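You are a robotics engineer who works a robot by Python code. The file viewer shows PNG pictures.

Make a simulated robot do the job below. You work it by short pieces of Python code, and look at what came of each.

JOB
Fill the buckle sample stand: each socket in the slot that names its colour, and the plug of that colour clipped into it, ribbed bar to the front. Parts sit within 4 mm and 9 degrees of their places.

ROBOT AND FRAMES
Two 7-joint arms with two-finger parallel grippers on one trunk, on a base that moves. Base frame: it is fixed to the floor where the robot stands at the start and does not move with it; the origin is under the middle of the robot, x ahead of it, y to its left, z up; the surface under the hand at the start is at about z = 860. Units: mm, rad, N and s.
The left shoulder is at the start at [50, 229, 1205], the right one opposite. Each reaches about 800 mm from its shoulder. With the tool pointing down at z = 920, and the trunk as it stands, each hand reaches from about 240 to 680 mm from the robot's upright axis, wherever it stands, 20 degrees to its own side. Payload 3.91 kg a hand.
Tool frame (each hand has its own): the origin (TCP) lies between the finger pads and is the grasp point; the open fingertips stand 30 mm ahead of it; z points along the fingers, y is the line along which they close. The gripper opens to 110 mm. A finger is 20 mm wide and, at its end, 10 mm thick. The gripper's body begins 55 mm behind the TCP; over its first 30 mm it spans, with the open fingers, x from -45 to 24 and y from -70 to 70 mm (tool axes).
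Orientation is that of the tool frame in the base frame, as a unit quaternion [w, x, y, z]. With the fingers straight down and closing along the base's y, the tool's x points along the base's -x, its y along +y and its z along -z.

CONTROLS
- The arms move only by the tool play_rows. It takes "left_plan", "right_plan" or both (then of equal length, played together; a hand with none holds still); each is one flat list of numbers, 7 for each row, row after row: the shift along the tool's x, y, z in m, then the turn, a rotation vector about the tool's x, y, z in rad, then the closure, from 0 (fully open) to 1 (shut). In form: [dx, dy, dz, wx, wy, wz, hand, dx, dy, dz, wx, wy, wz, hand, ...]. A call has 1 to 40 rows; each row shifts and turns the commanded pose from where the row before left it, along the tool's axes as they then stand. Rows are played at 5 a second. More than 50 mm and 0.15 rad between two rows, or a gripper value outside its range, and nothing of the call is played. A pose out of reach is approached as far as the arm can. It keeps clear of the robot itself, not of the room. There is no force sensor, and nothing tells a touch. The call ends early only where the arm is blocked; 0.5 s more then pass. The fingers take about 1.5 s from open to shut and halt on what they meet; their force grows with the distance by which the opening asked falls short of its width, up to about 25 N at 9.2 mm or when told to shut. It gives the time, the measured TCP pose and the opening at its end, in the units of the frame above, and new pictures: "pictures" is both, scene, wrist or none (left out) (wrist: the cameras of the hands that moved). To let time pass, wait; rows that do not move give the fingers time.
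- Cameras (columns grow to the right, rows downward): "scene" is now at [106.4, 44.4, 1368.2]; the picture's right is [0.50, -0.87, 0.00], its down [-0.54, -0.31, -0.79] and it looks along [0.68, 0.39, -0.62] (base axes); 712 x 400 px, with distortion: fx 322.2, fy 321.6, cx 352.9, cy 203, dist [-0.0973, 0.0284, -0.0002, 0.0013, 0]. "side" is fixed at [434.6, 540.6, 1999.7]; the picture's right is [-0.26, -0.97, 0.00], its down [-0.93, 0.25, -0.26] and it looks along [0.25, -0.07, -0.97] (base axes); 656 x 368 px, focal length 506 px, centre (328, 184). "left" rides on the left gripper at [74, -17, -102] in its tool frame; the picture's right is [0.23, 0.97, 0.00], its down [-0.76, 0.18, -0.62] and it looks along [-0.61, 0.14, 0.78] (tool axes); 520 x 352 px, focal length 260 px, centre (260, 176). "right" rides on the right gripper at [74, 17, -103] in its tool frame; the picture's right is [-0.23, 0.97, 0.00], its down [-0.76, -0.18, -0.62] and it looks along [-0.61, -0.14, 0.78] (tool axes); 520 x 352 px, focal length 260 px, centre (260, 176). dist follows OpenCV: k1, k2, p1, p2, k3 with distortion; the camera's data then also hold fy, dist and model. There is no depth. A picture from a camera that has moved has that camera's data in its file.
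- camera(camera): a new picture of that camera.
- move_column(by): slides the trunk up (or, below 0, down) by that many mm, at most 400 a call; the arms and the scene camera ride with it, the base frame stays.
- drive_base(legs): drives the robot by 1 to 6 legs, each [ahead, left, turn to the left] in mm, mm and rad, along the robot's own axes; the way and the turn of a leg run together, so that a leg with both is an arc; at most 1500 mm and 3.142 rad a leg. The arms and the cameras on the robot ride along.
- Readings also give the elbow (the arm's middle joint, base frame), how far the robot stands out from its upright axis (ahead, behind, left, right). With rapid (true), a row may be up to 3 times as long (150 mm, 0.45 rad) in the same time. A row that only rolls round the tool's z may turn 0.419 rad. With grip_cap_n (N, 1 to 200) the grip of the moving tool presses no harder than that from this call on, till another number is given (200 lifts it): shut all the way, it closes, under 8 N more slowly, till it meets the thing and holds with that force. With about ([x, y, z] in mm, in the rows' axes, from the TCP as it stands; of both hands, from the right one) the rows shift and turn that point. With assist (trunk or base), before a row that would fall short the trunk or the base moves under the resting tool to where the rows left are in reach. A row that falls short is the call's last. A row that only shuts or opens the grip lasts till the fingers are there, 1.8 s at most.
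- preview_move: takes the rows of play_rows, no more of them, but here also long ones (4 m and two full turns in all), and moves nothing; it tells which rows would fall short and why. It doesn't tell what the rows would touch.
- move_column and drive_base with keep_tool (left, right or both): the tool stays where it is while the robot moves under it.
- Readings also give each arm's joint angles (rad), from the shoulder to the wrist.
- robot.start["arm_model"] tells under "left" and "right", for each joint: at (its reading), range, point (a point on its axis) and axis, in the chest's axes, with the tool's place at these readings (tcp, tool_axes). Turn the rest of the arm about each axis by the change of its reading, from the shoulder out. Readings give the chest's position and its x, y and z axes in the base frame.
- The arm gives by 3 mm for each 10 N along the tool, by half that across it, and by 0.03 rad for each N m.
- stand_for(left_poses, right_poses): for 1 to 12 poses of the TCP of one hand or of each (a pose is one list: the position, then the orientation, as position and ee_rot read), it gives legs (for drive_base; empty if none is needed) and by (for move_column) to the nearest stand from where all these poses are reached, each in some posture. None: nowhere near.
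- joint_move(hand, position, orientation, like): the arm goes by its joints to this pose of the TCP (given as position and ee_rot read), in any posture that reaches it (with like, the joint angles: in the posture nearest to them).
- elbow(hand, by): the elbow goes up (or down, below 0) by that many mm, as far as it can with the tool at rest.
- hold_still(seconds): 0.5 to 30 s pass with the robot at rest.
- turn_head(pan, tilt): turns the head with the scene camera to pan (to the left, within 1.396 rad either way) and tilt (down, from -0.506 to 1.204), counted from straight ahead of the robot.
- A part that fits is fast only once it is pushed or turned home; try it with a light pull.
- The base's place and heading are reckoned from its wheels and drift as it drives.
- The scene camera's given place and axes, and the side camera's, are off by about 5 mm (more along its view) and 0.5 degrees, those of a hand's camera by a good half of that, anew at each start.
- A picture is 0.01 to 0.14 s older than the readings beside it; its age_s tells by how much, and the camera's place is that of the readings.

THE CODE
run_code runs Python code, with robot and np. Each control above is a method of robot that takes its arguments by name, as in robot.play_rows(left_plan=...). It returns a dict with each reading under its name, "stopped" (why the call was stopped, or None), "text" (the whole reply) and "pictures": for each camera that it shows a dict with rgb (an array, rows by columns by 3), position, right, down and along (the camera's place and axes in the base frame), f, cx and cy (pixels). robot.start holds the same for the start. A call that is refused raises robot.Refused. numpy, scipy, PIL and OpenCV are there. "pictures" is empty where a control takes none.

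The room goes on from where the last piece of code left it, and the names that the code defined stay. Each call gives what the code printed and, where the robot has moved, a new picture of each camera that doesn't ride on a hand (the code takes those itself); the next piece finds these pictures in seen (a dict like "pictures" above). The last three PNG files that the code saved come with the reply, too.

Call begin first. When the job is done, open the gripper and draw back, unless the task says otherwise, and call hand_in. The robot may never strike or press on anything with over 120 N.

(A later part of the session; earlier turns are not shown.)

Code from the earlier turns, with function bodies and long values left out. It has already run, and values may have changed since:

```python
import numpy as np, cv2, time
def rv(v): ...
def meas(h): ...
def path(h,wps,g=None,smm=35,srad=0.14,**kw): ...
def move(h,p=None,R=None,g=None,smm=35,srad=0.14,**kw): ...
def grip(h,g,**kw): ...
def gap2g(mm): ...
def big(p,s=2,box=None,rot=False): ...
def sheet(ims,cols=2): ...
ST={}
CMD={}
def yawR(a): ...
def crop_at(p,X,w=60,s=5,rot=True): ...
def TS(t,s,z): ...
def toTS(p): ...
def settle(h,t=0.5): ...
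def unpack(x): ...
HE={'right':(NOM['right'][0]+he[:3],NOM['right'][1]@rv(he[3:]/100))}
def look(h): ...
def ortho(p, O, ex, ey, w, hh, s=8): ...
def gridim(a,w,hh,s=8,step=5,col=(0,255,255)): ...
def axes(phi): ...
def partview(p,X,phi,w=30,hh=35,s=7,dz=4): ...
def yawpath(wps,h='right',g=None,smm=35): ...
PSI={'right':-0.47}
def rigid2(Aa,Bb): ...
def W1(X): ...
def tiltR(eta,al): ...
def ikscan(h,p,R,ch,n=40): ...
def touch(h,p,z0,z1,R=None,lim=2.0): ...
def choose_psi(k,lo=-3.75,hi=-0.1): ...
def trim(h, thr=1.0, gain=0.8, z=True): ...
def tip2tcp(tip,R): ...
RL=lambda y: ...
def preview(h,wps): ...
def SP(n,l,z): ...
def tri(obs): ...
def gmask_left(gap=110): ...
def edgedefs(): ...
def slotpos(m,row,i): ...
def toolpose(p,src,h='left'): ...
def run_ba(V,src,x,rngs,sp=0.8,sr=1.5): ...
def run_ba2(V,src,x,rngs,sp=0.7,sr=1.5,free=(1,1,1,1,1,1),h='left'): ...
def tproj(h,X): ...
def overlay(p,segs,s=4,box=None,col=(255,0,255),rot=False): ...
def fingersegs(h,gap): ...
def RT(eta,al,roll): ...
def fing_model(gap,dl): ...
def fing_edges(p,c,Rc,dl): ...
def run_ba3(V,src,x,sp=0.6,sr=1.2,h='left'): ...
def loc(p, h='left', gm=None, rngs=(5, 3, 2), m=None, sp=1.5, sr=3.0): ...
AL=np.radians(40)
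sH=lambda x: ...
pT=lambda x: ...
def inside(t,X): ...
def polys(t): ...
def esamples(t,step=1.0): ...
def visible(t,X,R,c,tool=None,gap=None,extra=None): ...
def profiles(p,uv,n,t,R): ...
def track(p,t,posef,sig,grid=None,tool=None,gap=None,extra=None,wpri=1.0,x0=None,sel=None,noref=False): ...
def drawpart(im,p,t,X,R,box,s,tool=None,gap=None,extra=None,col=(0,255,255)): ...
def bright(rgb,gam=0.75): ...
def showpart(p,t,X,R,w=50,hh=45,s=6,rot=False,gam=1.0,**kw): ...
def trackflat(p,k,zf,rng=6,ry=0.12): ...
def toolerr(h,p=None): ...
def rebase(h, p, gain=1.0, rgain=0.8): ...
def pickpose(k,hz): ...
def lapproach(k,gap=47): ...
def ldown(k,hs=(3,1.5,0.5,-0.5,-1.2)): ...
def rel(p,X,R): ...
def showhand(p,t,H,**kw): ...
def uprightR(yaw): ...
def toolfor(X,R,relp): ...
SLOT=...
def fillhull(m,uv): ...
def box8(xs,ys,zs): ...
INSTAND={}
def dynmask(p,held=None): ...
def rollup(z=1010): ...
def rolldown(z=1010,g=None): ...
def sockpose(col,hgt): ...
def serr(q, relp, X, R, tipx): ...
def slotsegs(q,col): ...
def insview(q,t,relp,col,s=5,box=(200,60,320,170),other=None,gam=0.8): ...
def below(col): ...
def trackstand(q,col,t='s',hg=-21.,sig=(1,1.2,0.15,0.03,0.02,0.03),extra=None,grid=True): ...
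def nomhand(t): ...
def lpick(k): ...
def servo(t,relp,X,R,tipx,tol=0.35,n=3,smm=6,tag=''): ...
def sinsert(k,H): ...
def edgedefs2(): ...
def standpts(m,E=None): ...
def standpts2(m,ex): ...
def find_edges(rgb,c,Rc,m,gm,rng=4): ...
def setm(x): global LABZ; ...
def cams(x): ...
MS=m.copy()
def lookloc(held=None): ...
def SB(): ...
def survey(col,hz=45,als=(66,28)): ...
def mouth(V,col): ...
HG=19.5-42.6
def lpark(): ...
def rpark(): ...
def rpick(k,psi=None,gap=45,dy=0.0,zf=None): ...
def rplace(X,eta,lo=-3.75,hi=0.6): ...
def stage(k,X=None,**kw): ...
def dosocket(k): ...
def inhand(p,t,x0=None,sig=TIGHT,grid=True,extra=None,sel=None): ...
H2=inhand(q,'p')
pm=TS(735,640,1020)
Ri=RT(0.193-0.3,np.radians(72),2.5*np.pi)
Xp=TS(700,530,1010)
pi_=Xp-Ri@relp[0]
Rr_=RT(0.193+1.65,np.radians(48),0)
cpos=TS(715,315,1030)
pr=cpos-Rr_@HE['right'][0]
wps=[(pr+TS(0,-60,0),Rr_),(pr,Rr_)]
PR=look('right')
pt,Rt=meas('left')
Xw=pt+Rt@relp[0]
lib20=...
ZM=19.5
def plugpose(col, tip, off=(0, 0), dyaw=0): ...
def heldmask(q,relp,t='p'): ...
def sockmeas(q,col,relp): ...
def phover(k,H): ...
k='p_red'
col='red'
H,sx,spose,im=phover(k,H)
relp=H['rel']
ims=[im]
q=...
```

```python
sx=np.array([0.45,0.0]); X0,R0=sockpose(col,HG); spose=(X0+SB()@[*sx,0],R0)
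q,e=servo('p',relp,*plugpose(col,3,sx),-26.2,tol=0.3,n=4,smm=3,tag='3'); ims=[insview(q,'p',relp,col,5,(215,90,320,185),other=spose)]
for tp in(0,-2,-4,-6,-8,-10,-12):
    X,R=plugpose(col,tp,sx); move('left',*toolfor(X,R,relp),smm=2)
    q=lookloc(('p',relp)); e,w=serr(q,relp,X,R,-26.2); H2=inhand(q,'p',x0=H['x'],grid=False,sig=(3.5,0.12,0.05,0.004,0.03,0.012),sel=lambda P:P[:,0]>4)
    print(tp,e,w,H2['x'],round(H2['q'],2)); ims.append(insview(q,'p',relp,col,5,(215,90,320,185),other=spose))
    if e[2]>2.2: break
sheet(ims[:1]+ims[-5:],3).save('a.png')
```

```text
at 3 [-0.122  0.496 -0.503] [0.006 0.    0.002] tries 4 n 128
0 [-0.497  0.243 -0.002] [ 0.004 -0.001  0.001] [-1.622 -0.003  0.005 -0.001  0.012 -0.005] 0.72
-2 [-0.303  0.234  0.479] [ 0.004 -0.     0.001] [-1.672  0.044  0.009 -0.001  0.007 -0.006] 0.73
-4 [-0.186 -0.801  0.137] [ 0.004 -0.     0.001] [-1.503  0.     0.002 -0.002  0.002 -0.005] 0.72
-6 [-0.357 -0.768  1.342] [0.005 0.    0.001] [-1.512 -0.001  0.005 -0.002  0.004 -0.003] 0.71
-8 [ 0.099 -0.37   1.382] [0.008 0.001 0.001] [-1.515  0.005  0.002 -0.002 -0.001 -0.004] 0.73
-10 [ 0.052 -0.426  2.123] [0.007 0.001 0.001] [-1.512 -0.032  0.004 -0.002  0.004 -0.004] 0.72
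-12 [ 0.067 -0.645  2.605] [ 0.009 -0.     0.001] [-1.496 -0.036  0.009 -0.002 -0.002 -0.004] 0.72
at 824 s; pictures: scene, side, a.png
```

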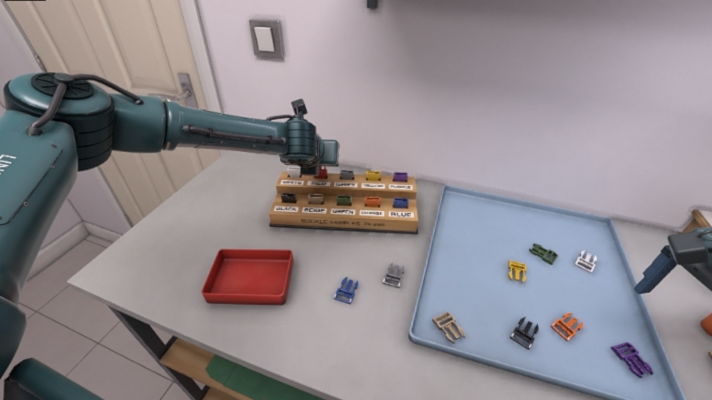

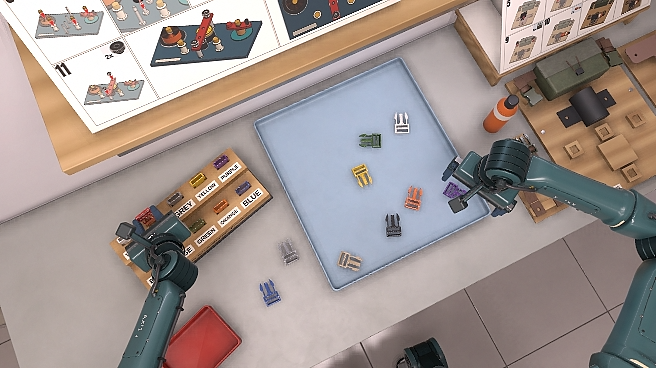

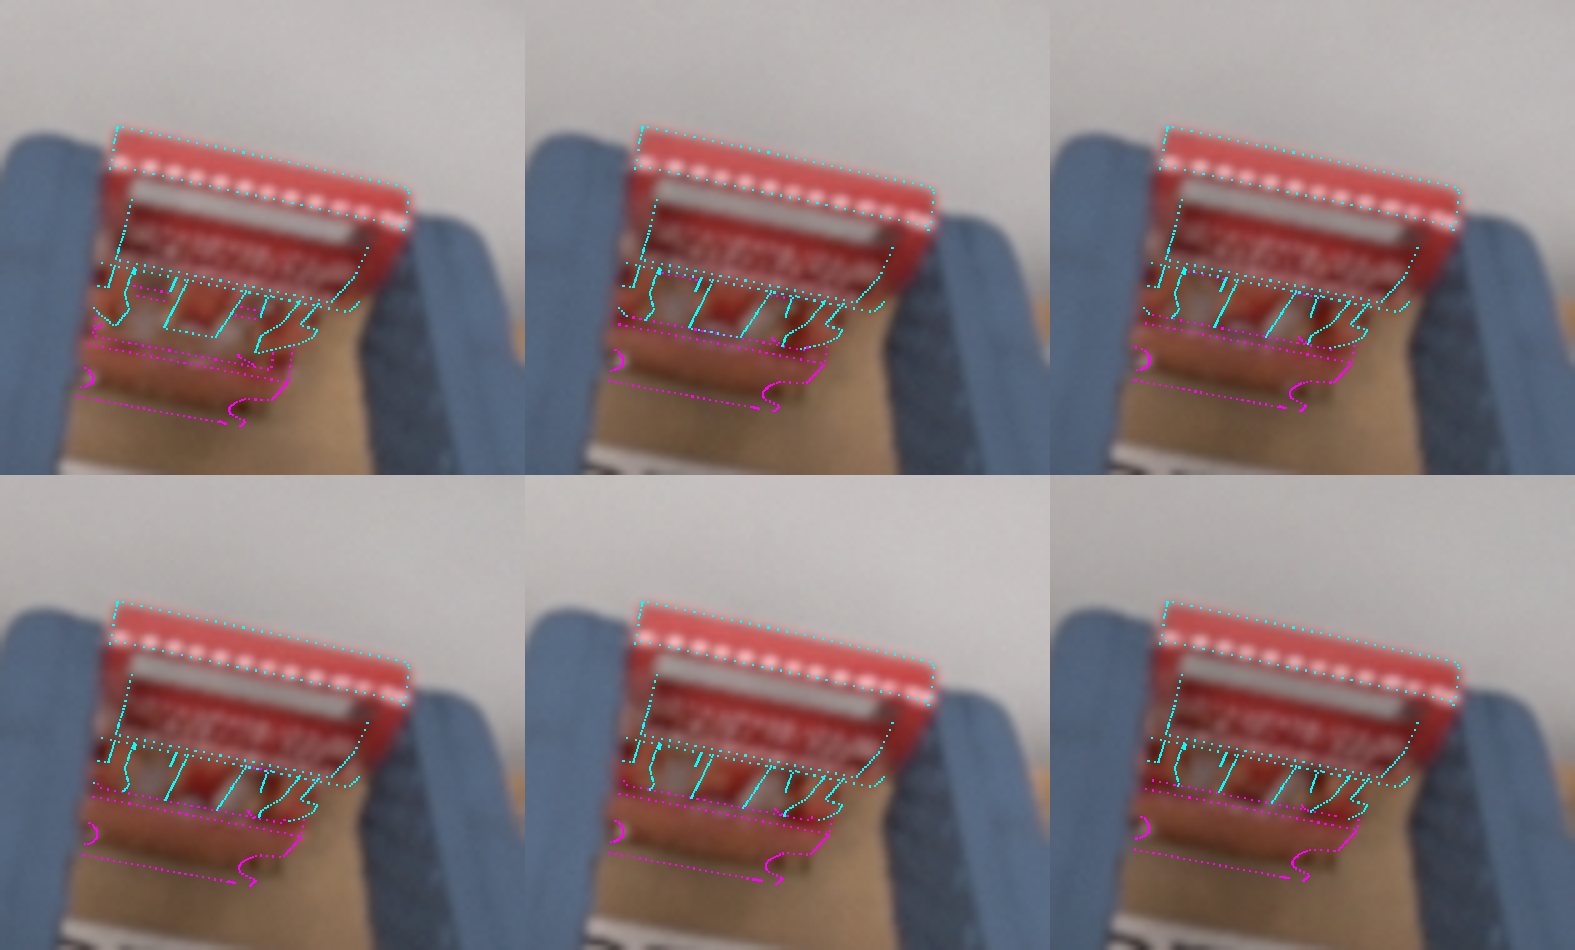

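```python
ims=[]
for tp in(-15,-18,-21,-24,-27,-29,-31,-33,-35):
    X,R=plugpose(col,tp,(0.3,0.3)); move('left',*toolfor(X,R,relp),smm=2)
    q=lookloc(('p',relp)); e,w=serr(q,relp,X,R,-10); H2=inhand(q,'p',x0=H['x'],grid=False,sig=(3.5,0.12,0.05,0.004,0.03,0.012),sel=lambda P:P[:,0]>4)
    print(tp,'depth',round(tp+e[2],1),e,w,H2['x'],round(H2['q'],2)); ims.append(insview(q,'p',relp,col,5,(215,90,320,185),other=spose))
    if e[2]>6: break
sheet(ims[-6:],3).save('a.png')
```

```text
-15 depth -10.7 [ 0.305 -1.022  4.316] [ 0.012 -0.001  0.002] [-1.512  0.025 -0.    -0.002 -0.002 -0.005] 0.72
-18 depth -16.3 [ 0.284 -0.845  1.735] [ 0.007 -0.     0.001] [-1.514 -0.029  0.008 -0.002  0.004 -0.003] 0.72
-21 depth -19.6 [ 0.318 -0.752  1.444] [0.006 0.001 0.001] [-1.507  0.025  0.005 -0.002 -0.001 -0.005] 0.73
-24 depth -21.7 [ 0.383 -0.581  2.278] [0.009 0.001 0.001] [-1.506 -0.001  0.009 -0.002 -0.001 -0.004] 0.74
-27 depth -25.5 [ 0.347 -0.74   1.51 ] [0.008 0.    0.001] [-1.607 -0.043  0.011 -0.002 -0.    -0.003] 0.73
-29 depth -26.4 [ 0.492 -0.273  2.602] [0.007 0.001 0.001] [-1.374  0.019  0.002 -0.002 -0.011 -0.004] 0.75
-31 depth -28.2 [ 0.427 -0.642  2.841] [ 0.009 -0.     0.001] [-2.044  0.016  0.005 -0.002  0.025 -0.006] 0.73
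-33 depth -29.6 [ 0.164 -0.652  3.368] [0.01  0.002 0.001] [-2.016 -0.07   0.011 -0.001  0.02  -0.004] 0.71
-35 depth -29.7 [ 0.248 -0.669  5.288] [0.014 0.001 0.002] [-1.899 -0.034  0.012 -0.002  0.019 -0.004] 0.71
at 830 s; pictures: scene, side, a.png
```

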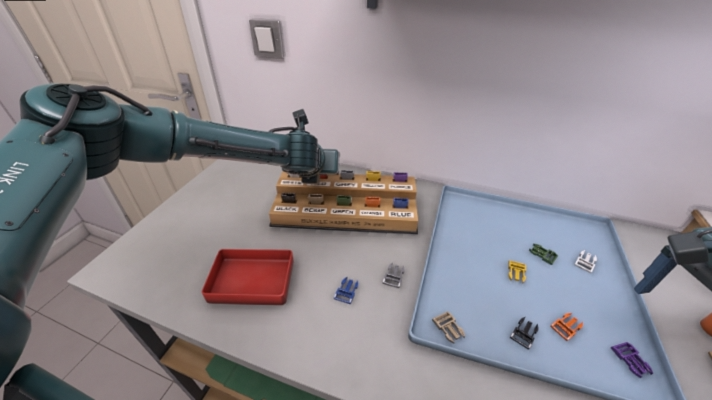

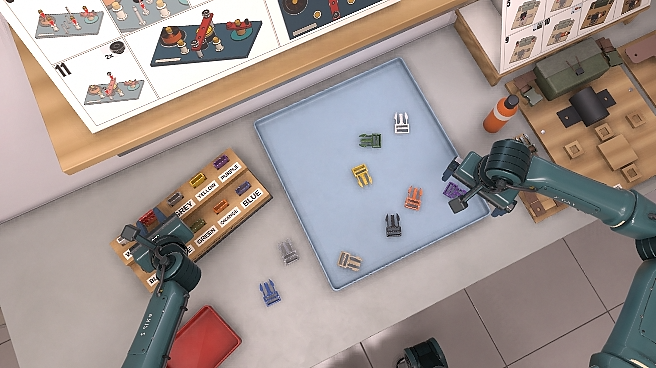

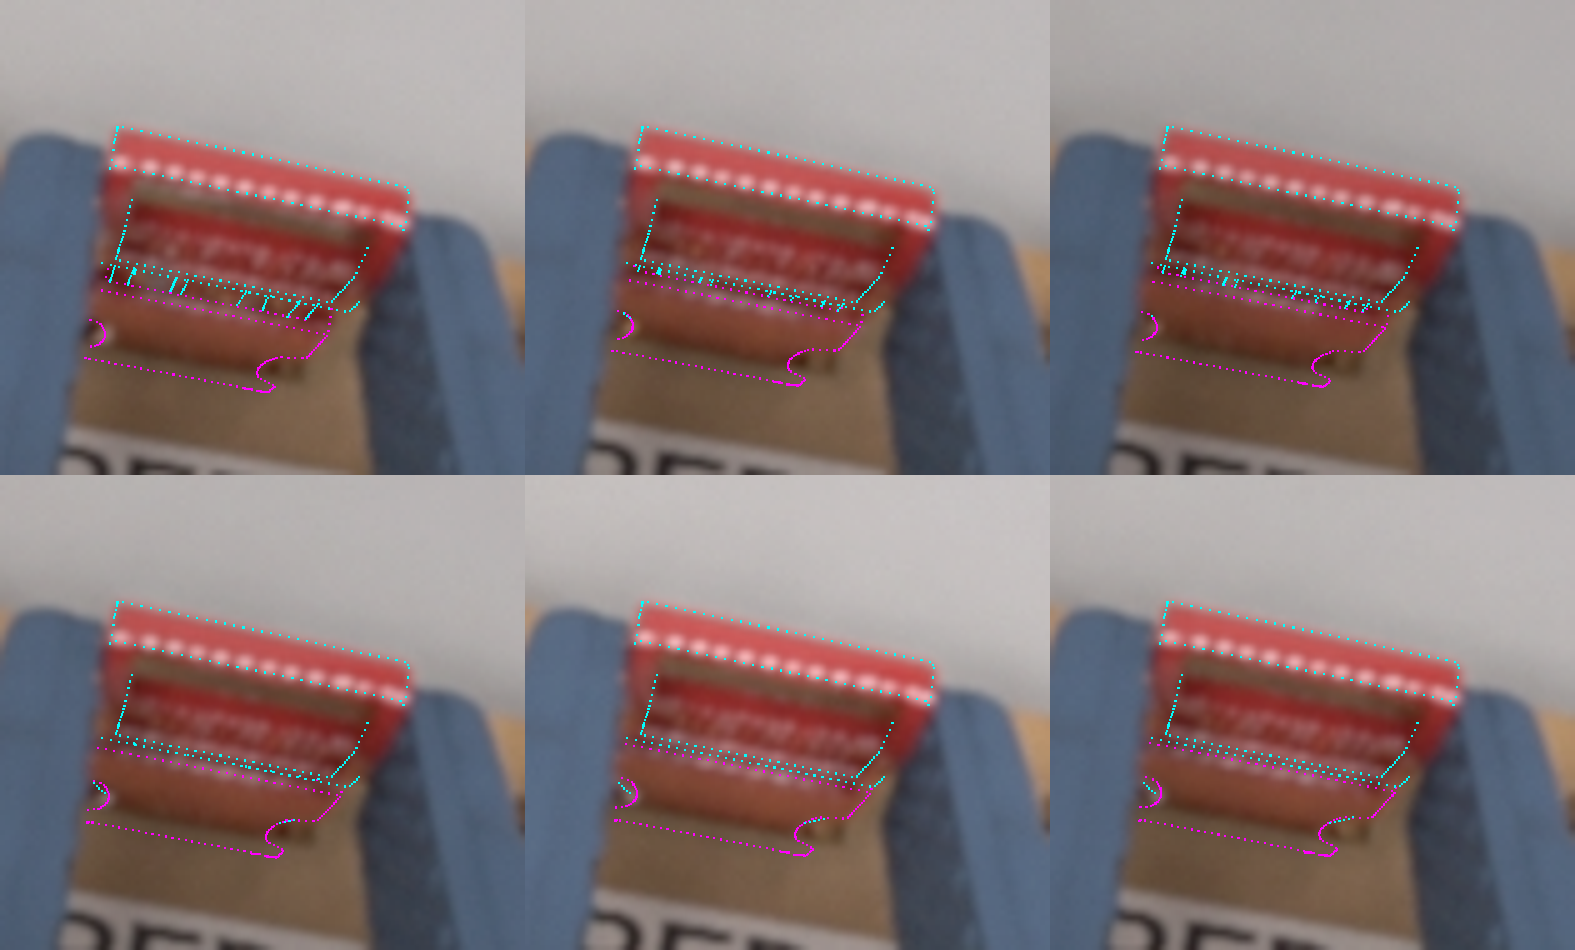

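```python
X,R=plugpose(col,-30.2,(0.3,0.3)); move('left',*toolfor(X,R,relp),smm=2)
q=lookloc(('p',relp)); print(serr(q,relp,*plugpose(col,-30.7),0))
grip('left',gap2g(45))
p,R=CMD['left']; path('left',[(p+[0,0,10],R,5),(p+[0,0,32],R,10)])
INSTAND['p_red']=plugpose(col,-30.7); rebase('left',lookloc()); grip('left',gap2g(100))
O=slotpos(MS,*SLOT[col]); a,r_=axes(MS[2])
R=RT(MS[2],np.radians(80),np.pi); path('left',[(tip2tcp(O+[0,0,80]-a*30,R),R),(tip2tcp(O+[0,0,50]-a*35,R),R)]); settle('left'); q=lookloc(); rebase('left',q); print(ST['left_joint angles'],(q['position']-O)@SB())
F1=q
sheet([big(q,1.6),gridim(bright(ortho(q,O-a*5+[0,0,20],r_,[0,0,1],28,28,11),0.8),28,28,11)]).save('a.png')
```

```text
(array([ 0.674, -0.422,  1.065]), array([0.007, 0.001, 0.001]))
[1.497, 0.757, -2.121, 1.593, -0.171, -1.122, -0.99] [ -17.829 -149.81   146.01 ]
at 836 s; pictures: scene, side, a.png
```

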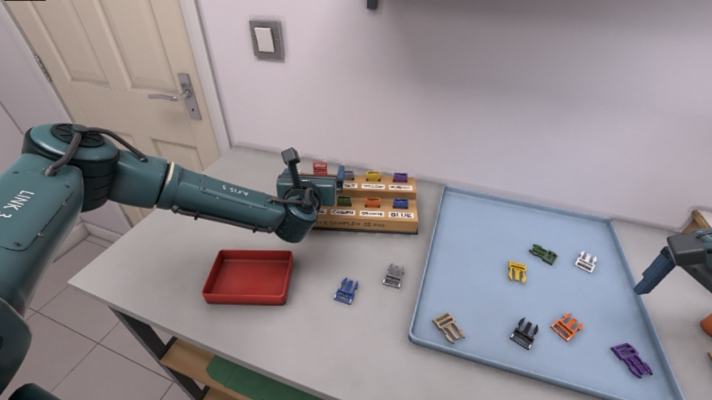

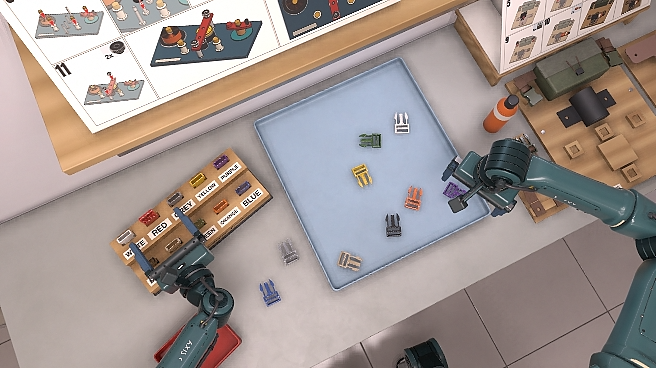

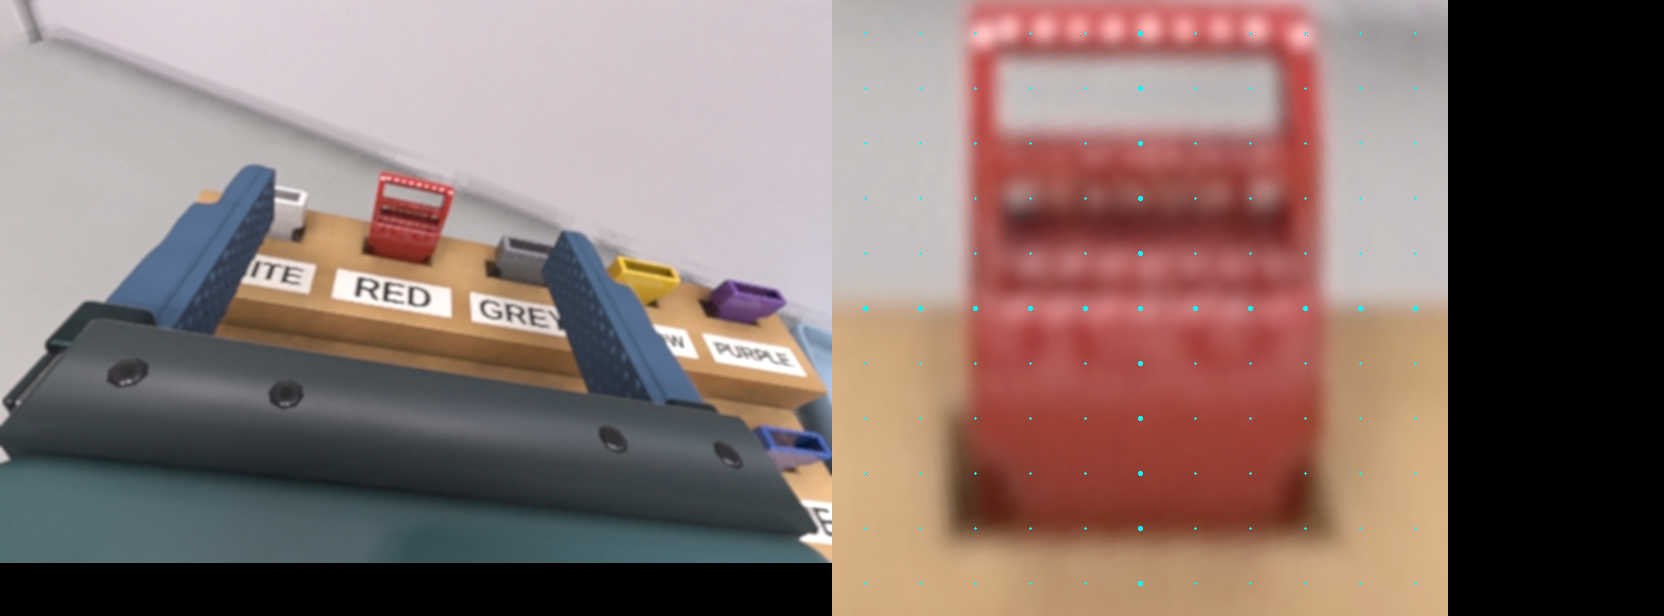

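```python
p,R=CMD['left']; move('left',p+[0,0,35]-a*20,RT(MS[2],np.pi/2-AL,np.pi))
rolldown(g=0.0)
def frontlook(col,dr=-10,hz=32,dist=25,al=50):
    O=slotpos(MS,*SLOT[col]); a,r_=axes(MS[2]); R=RT(MS[2]+0.0,np.radians(al),2*np.pi)
    pt=tip2tcp(O+r_*dr-a*dist+[0,0,hz],R); p0=CMD['left'][0]; zt=max(p0[2],pt[2]+35)
    path('left',[([p0[0],p0[1],zt],None),([pt[0],pt[1],zt],R),(pt,R,15)]); settle('left')
    p=look('left'); q=loc(p,gm=dynmask(p),sp=1.0,sr=1.2) or p; rebase('left',q); return q
def frontim(q,col,s=9):
    O=slotpos(MS,*SLOT[col]); a,r_=axes(MS[2])
    return gridim(bright(ortho(q,O-a*4.5+[0,0,20],r_,[0,0,1],26,27,s),0.7),26,27,s)
q=frontlook('red'); print(ST['left_joint angles'],ST['left_elbow'],(q['position']-O)@SB())
sheet([big(q,1.8,rot=True),frontim(q,'red',12)]).save('a.png')
```

```text
[1.276, 0.831, -1.48, 1.484, 0.555, -0.995, 1.25] [260.2, 880.2, 1138.4] [   7.418 -172.527   57.489]
at 844 s; pictures: scene, side, a.png
```

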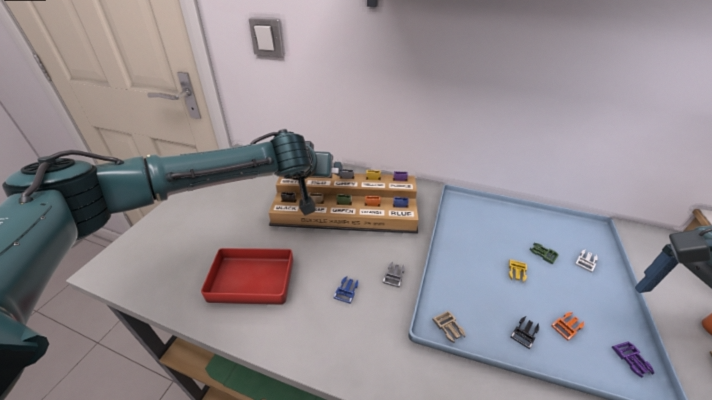

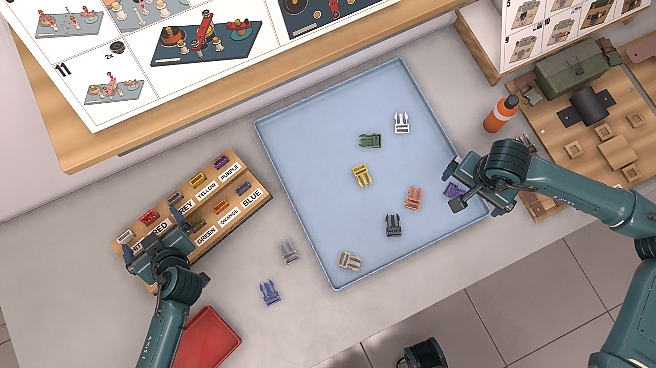

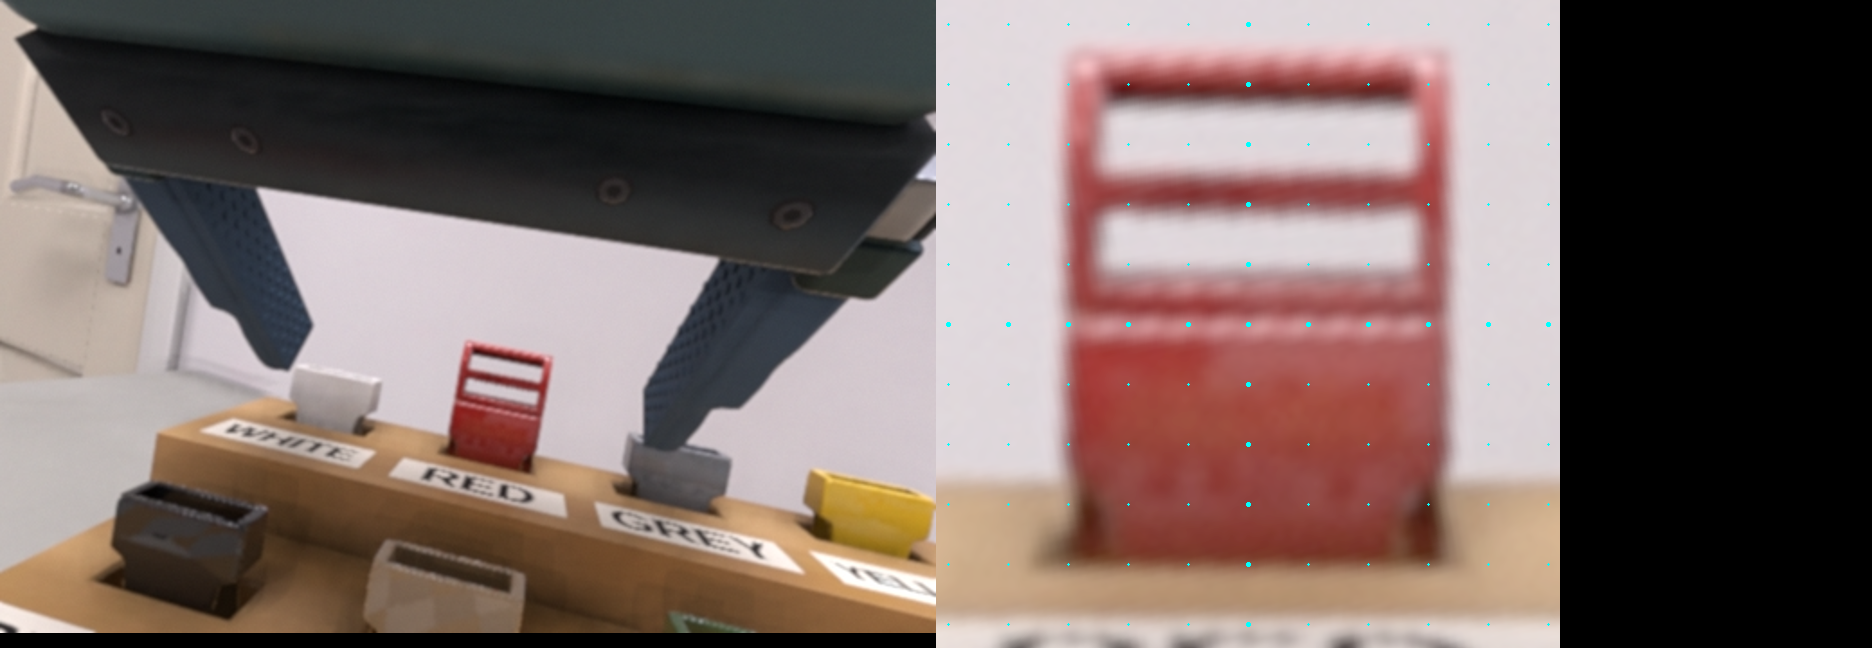

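```python
def trackpair(q,col):
    B=SB(); out=[]
    for t,(X0,R0) in(('s',sockpose(col,HG)),('p',plugpose(col,-30.7))):
        M=slotpos(MS,*SLOT[col])+[0,0,ZM]
        def pf(x):
            Rr_=rv(B@x[3:]); return M+B@x[:3]+Rr_@(X0-M),Rr_@R0
        bl=below(col); So=sockpose(col,HG); Po=plugpose(col,-30.7)
        ex=(lambda W:bl(W)|inside('s',(W-So[0])@So[1])) if t=='p' else bl
        sel=(lambda P:P[:,0]>6) if t=='p' else None
        x,qq=max((track(q,t,pf,(1.5,0.05,2,0.003,0.03,0.003),None,q['tool'],q['gap'],extra=ex,x0=[0,0,z,0,0,0],sel=sel) for z in(-1,0.5,2)),key=lambda o:o[1])
        out.append((x,qq,pf(x),ex))
    return out
o=trackpair(q,'red'); print([(x[0],round(x[1],2)) for x in o])
ims=[showpart(q,t,*oo[2],40,50,7,rot=True,gam=0.7,extra=oo[3]) for t,oo in zip('sp',o)]
for c_ in('white','grey'):
    oo=trackpair(q,c_)[0]; print(c_,oo[0],oo[1])
ims.append(crop_at(q,O+[0,0,8],32,11))
sheet(ims,3).save('b.png')
p,R=CMD['left']; move('left',p+[0,0,40]-a*20,R)
rollup()
MOUTH={}
def smouth(col):
    O=slotpos(MS,*SLOT[col]); R=RT(MS[2],np.radians(66),np.pi)
    p0=CMD['left'][0]; pt=tip2tcp(O+[0,0,58]-SB()[:,1]*6,R); zt=max(p0[2],pt[2],MS[3]+75)
    path('left',[([p0[0],p0[1],zt],None),([pt[0],pt[1],zt],R),(pt,R)],g=gap2g(62)); settle('left'); q=lookloc(); rebase('left',q)
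    x,qq,pose,allr=sockmeas(q,col,(np.array([0,0,-500.]),np.eye(3))); MOUTH[col]=x
    print(col,'mouth',x,round(qq,2),allr)
    return showpart(q,'s',*pose,42,32,5,gam=0.7,tool=q['tool'],gap=q['gap'],extra=below(col))
ims=[smouth(c_) for c_ in('white','grey','yellow','purple')]
sheet(ims,4).save('a.png')
```

```text
[(array([ 0.719, -0.001, -0.834, -0.003,  0.002,  0.   ]), np.float64(0.7)), (array([ 0.789, -0.004,  0.991,  0.   ,  0.   ,  0.   ]), np.float64(0.68))]
white [ 1.568  0.001  0.501  0.    -0.    -0.   ] 0.5783292294207084
grey [ 1.105 -0.007  0.64  -0.001  0.009 -0.001] 0.6666021876427375
white mouth [ 0.884  2.39   0.013 -0.001 -0.013 -0.008] 0.66 [(2.4, 0.66), (2.4, 0.65), (2.4, 0.66), (0.9, 0.51), (2.4, 0.66)]
grey mouth [ 0.89  -0.176  0.004  0.016 -0.011 -0.006] 0.62 [(-0.2, 0.61), (-0.2, 0.61), (-0.2, 0.62), (-0.2, 0.61), (-0.2, 0.61)]
yellow mouth [-0.747  0.66   0.006  0.021 -0.011 -0.004] 0.67 [(0.7, 0.67), (0.7, 0.67), (0.7, 0.67), (0.6, 0.67), (0.7, 0.67)]
purple mouth [-0.257 -0.177  0.006  0.035 -0.003  0.007] 0.69 [(-0.2, 0.69), (-0.1, 0.69), (-0.1, 0.69), (1.0, 0.64), (-0.1, 0.69)]
at 859 s; pictures: scene, side, a.png
```

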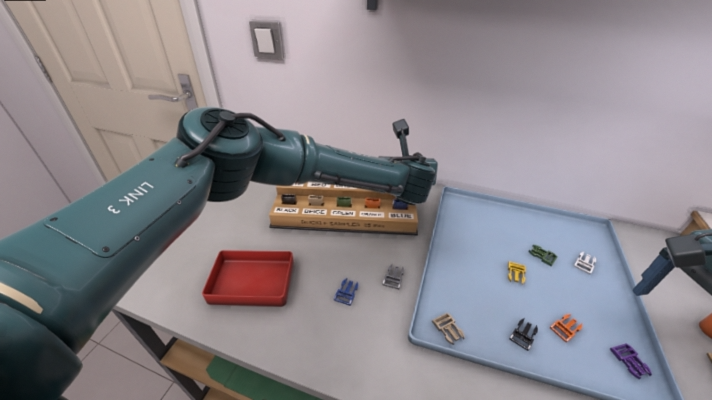

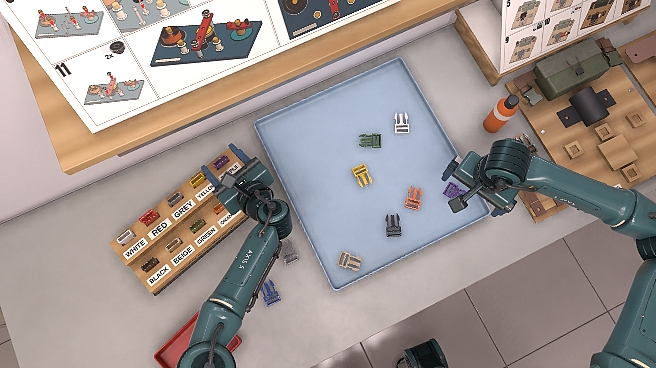

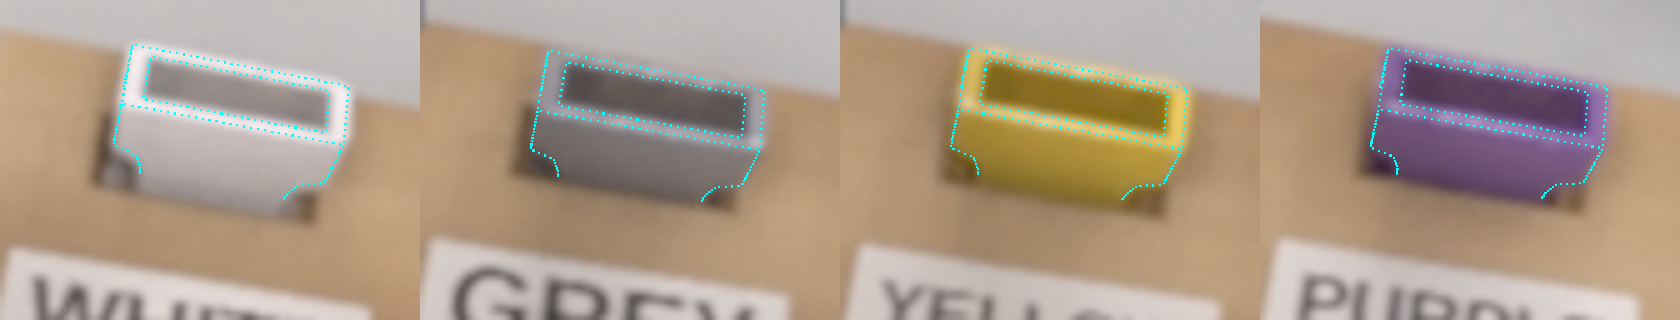

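View /workdir/runs/start0/b.png

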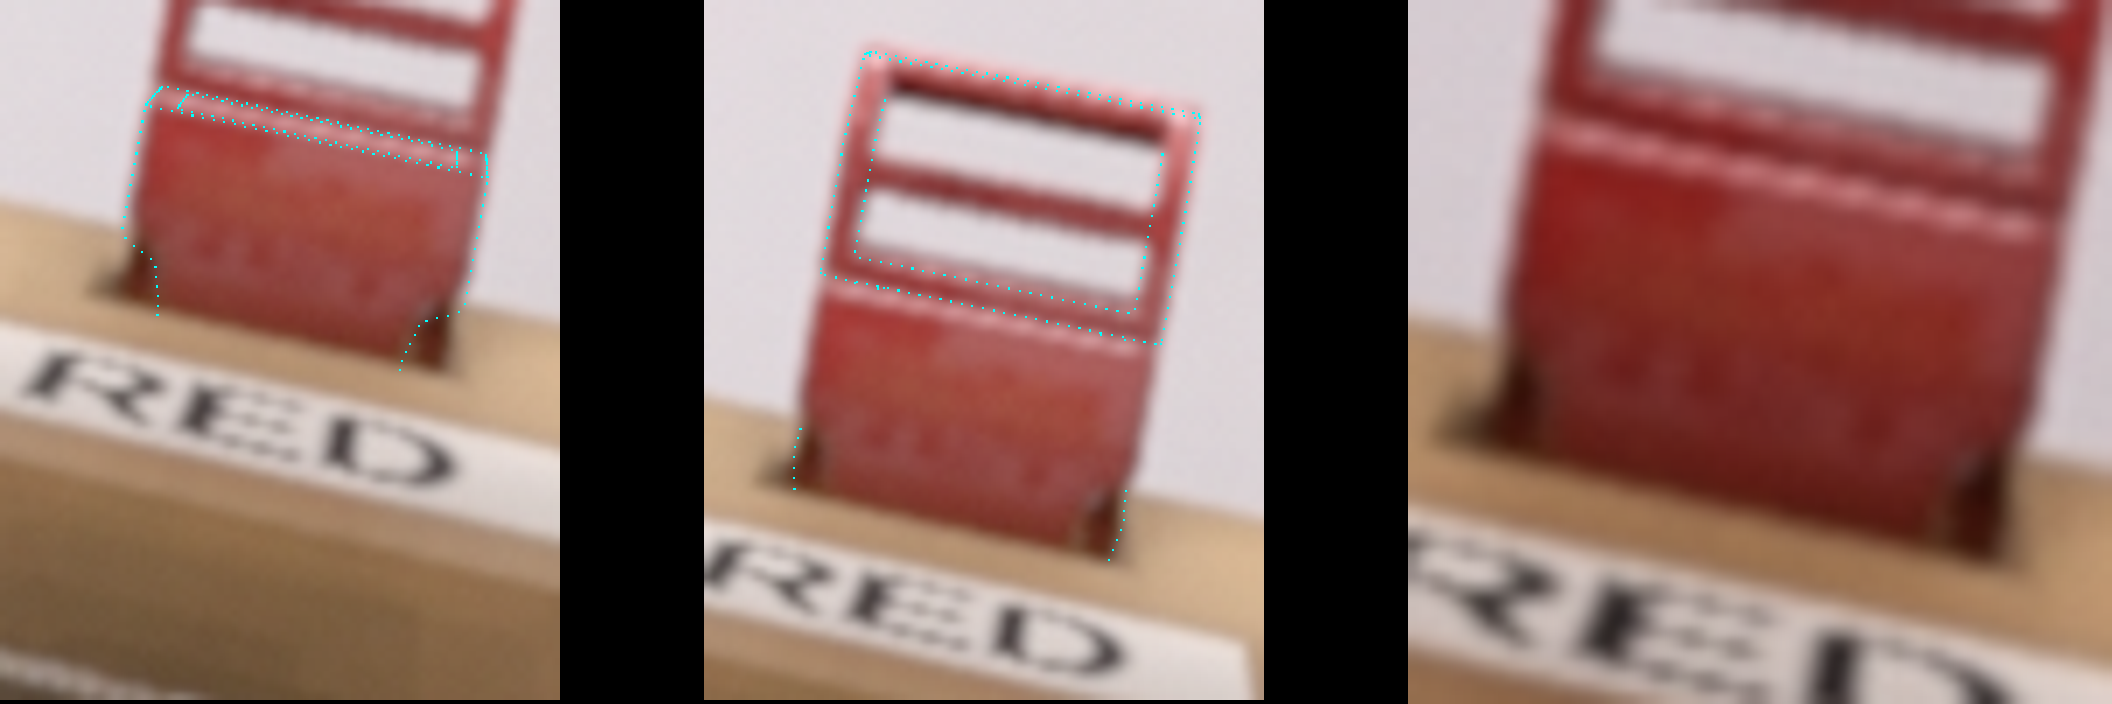

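```python
lib21=r'''
def imshift(qa,qb,box=(245,112,290,135)):
    f=lambda q:cv2.cvtColor(q['rgb'],cv2.COLOR_RGB2GRAY).astype(np.float32)
    A_,B_=f(qa),f(qb); T=A_[box[1]:box[3],box[0]:box[2]]; W=np.array([[1,0,box[0]],[0,1,box[1]]],np.float32)
    try: _,W=cv2.findTransformECC(T,B_,W,cv2.MOTION_TRANSLATION,(3,50,1e-4),None,3)
    except cv2.error: return np.array([np.nan]*2)
    return W[:,2]-box[:2]
def palign(k,H):
    col=k[2:]; relp=H['rel']; sx=MOUTH[col][:2]; dy=float(np.clip(MOUTH[col][5],-0.03,0.03))*0.7
    X,R=plugpose(col,40,sx); pt,Rt=toolfor(X,R,relp); p0=CMD['left'][0]; zt=max(pt[2],MS[3]+95)
    path('left',[([p0[0],p0[1],zt],Rt),([pt[0],pt[1],zt],Rt),(pt,Rt)])
    q,e=servo('p',relp,*plugpose(col,25,sx,dy),-26.2,n=1,smm=15,tag='25')
    H=inhand(q,'p'); relp=H['rel']; print('  hand',H['x'],round(H['q'],2)); ims=[showhand(q,'p',H,s=5,w=50)]
    servo('p',relp,*plugpose(col,10,sx,dy),-26.2,n=1,smm=8,tag='10')
    q,e=servo('p',relp,*plugpose(col,4.5,sx,dy),-26.2,tol=0.3,n=4,smm=3,tag='4.5')
    return H,q,ims
def penter(k,H):
    # bring the tips in; True once the barbs slide
    col=k[2:]; relp=H['rel']; sx=MOUTH[col][:2].copy(); dy=float(np.clip(MOUTH[col][5],-0.03,0.03))*0.7; o=np.zeros(2)
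    for tr_ in(0,0.8,-0.8,1.5,-1.5,2.3,-2.3):
        o=sx+[0,tr_]; log=[]; ok=True
        if tr_: servo('p',relp,*plugpose(col,4.5,o,dy),-26.2,tol=0.3,n=3,smm=3,tag='retry')
        for tp in(1.5,-1,-3.5,-6,-8.5,-11):
            X,R=plugpose(col,tp,o,dy); move('left',*toolfor(X,R,relp),smm=2.5)
            q=lookloc(('p',relp)); e,w=serr(q,relp,X,R,-26.2); log.append((tp,round(tp+e[2],1),round(e[1],1)))
            if e[2]>2.9 and tp+e[2]>-6.5: ok=False; break
        print('  enter',tr_,[tuple(float(v) for v in l) for l in log])
        if ok: return o,q
        move('left',*toolfor(*plugpose(col,4.5,o,dy),relp),smm=3)
    raise RuntimeError('plug does not enter')
def ppush(k,H,o,q0,give=6.0):
    col=k[2:]; relp=H['rel']; tp=-11; log=[]; prev=None
    while True:
        tp-=3 if tp>-29 else 2; f=min(1,(-11-tp)/12); off=o*(1-f)+f*np.array([o[0]*0.5,0.5])
        X,R=plugpose(col,tp,off); move('left',*toolfor(X,R,relp),smm=2)
        q=lookloc(('p',relp)); e,w=serr(q,relp,X,R,-10); log.append((tp,round(tp+e[2],1)))
        if e[2]>give or tp<-46: break
    print('  push',[tuple(float(v) for v in l) for l in log],'e',e,w,'slip px',imshift(q0,q))
    return tp+e[2],off,q
def prelease(k,H,dep,off):
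    col=k[2:]; relp=H['rel']
    X,R=plugpose(col,dep-0.3,off); move('left',*toolfor(X,R,relp),smm=2)
    q=lookloc(('p',relp)); e,w=serr(q,relp,*plugpose(col,-30.7),10); print('  eased',e,w)
    grip('left',gap2g(45))
    p,R=CMD['left']; path('left',[(p+[0,0,10],R,5),(p+[0,0,34],R,10)])
    INSTAND[k]=plugpose(col,-30.7); q=lookloc(); rebase('left',q)
    p,R=CMD['left']; move('left',p+[0,0,12]-SB()[:,1]*20,R)
    return q
'''
open('lib21.py','w').write(lib21); exec(lib21)
k='p_grey'
lpark(); rolldown(g=gap2g(62)); H,ims=lpick(k); rollup(); sheet(ims,3).save('a.png')
H,q0,im=palign(k,H); ims+=im; sheet(ims,3).save('a.png')
o,q=penter(k,H); ims.append(big(bright(q['rgb']),5,(215,100,315,190)))
dep,off,q=ppush(k,H,o,q0,give=9.5); ims.append(big(bright(q['rgb']),5,(215,100,315,190)))
sheet(ims,3).save('a.png')
```

```text
p_grey seen [0.036 2.236 1.8  ] -0.001 q 0.64
p_grey down [4.5, 1.9, -1.1] gap 32.3 before [ 0.521  0.358 -0.006  0.001  0.001 -0.009] 0.57 after [-1.352 -0.055  0.017 -0.005  0.002  0.003] 0.51
  at 25 [1.136 2.823 0.096] [0.001 0.007 0.002] tries 1 n 107
  hand [-1.064 -0.065  0.026 -0.002  0.003  0.003] 0.62
  at 10 [-1.261  0.209 -0.108] [ 0.     0.007 -0.003] tries 1 n 116
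  at 4.5 [-0.052  0.238  0.279] [-0.001 -0.002 -0.004] tries 2 n 118
  enter 0 [(1.5, 2.1, -0.8), (-1.0, -0.4, 0.2), (-3.5, -2.8, -0.4), (-6.0, -5.4, -1.2), (-8.5, -7.7, -1.1), (-11.0, -9.8, -1.1)]
  push [(-14.0, -10.9), (-17.0, -15.8), (-20.0, -18.2), (-23.0, -21.2), (-26.0, -25.2), (-29.0, -29.6), (-31.0, -29.7), (-33.0, -29.7), (-35.0, -29.8), (-37.0, -30.0), (-39.0, -29.9), (-41.0, -29.9)] e [ 0.536 -1.048 11.099] [ 0.021 -0.003  0.003] slip px [ 0.028 -0.253]
at 896 s; pictures: scene, side, a.png
```

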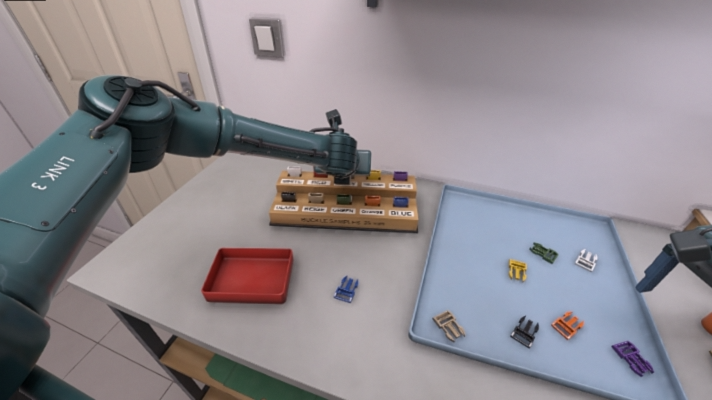

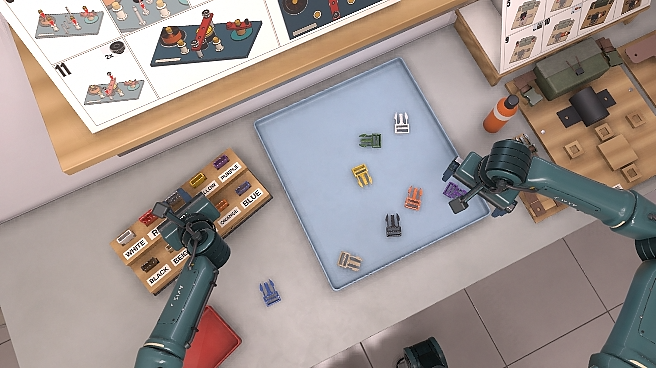

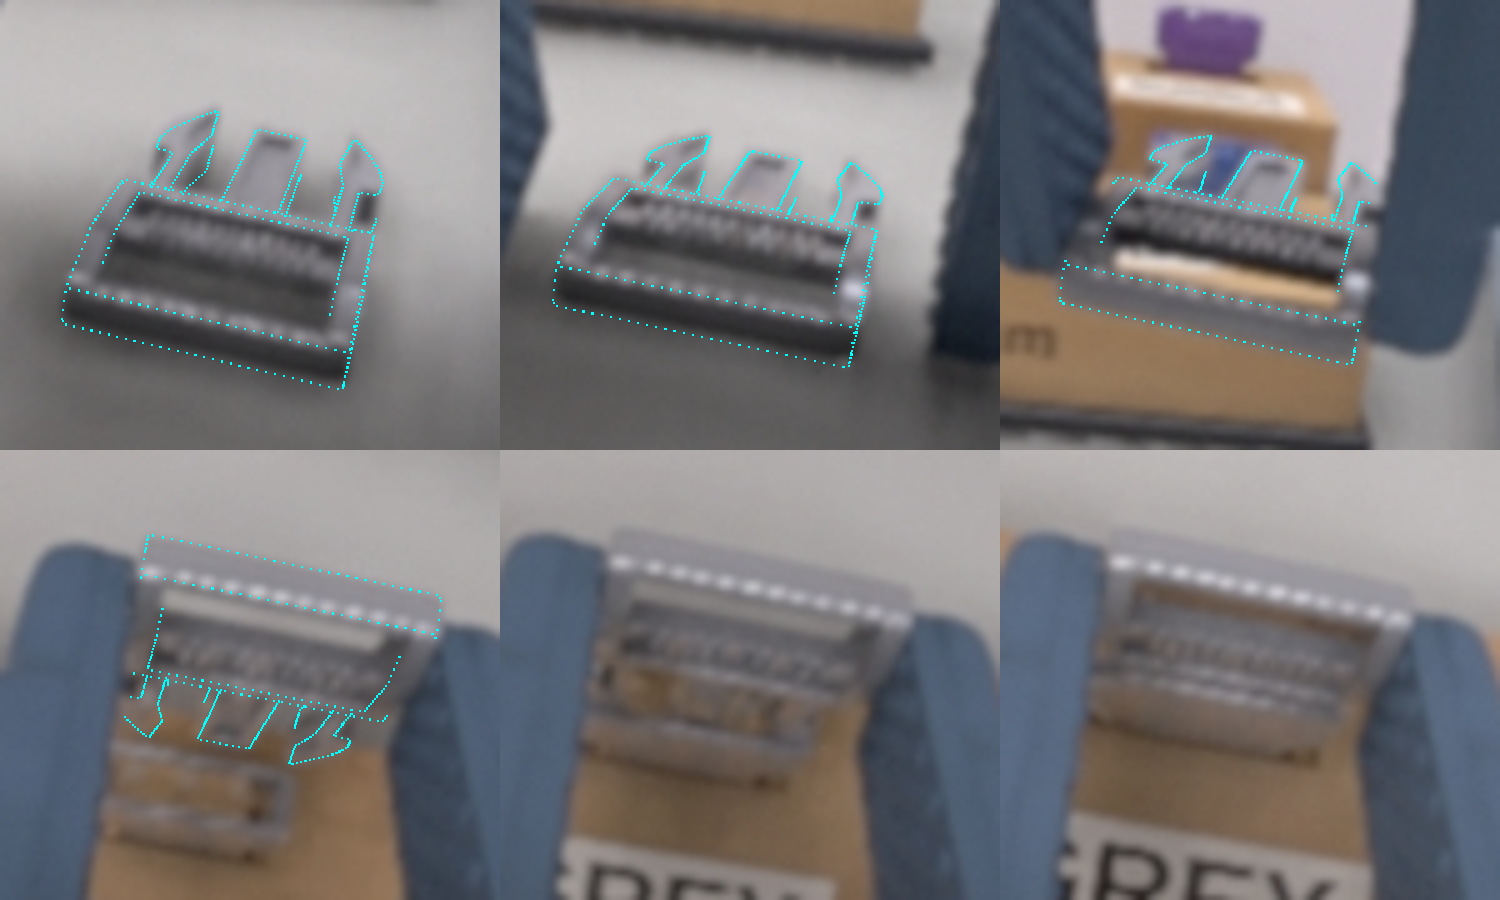

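```python
col='grey'; relp=H['rel']; ims=[]
for tp in(-33,-30,-27,-24,-21):
    X,R=plugpose(col,tp,off); move('left',*toolfor(X,R,relp),smm=3)
    q=lookloc(('p',relp)); e,w=serr(q,relp,X,R,-10); print(tp,round(tp+e[2],1),e)
    if tp in(-30,-24,-21): ims.append(big(bright(q['rgb'],0.65),6,(215,100,315,190)))
    if e[2]<-3: break
for tp in(-25,-28,-31,-33):
    X,R=plugpose(col,tp,off); move('left',*toolfor(X,R,relp),smm=3)
    q=lookloc(('p',relp)); e,w=serr(q,relp,X,R,-10); print(tp,round(tp+e[2],1),e)
sheet(ims,3).save('a.png')
```

```text
-33 -29.8 [ 0.778 -0.689  3.165]
-30 -29.8 [ 0.865 -0.877  0.233]
-27 -28.2 [ 0.657 -1.233 -1.192]
-24 -25.1 [ 0.716 -1.356 -1.053]
-21 -22.0 [ 0.96 -1.31 -0.96]
-25 -25.3 [ 0.724 -1.086 -0.339]
-28 -28.8 [ 0.718 -1.046 -0.783]
-31 -29.6 [ 0.064 -1.337  1.395]
-33 -29.8 [ 0.082 -1.291  3.24 ]
at 902 s; pictures: scene, side, a.png
```

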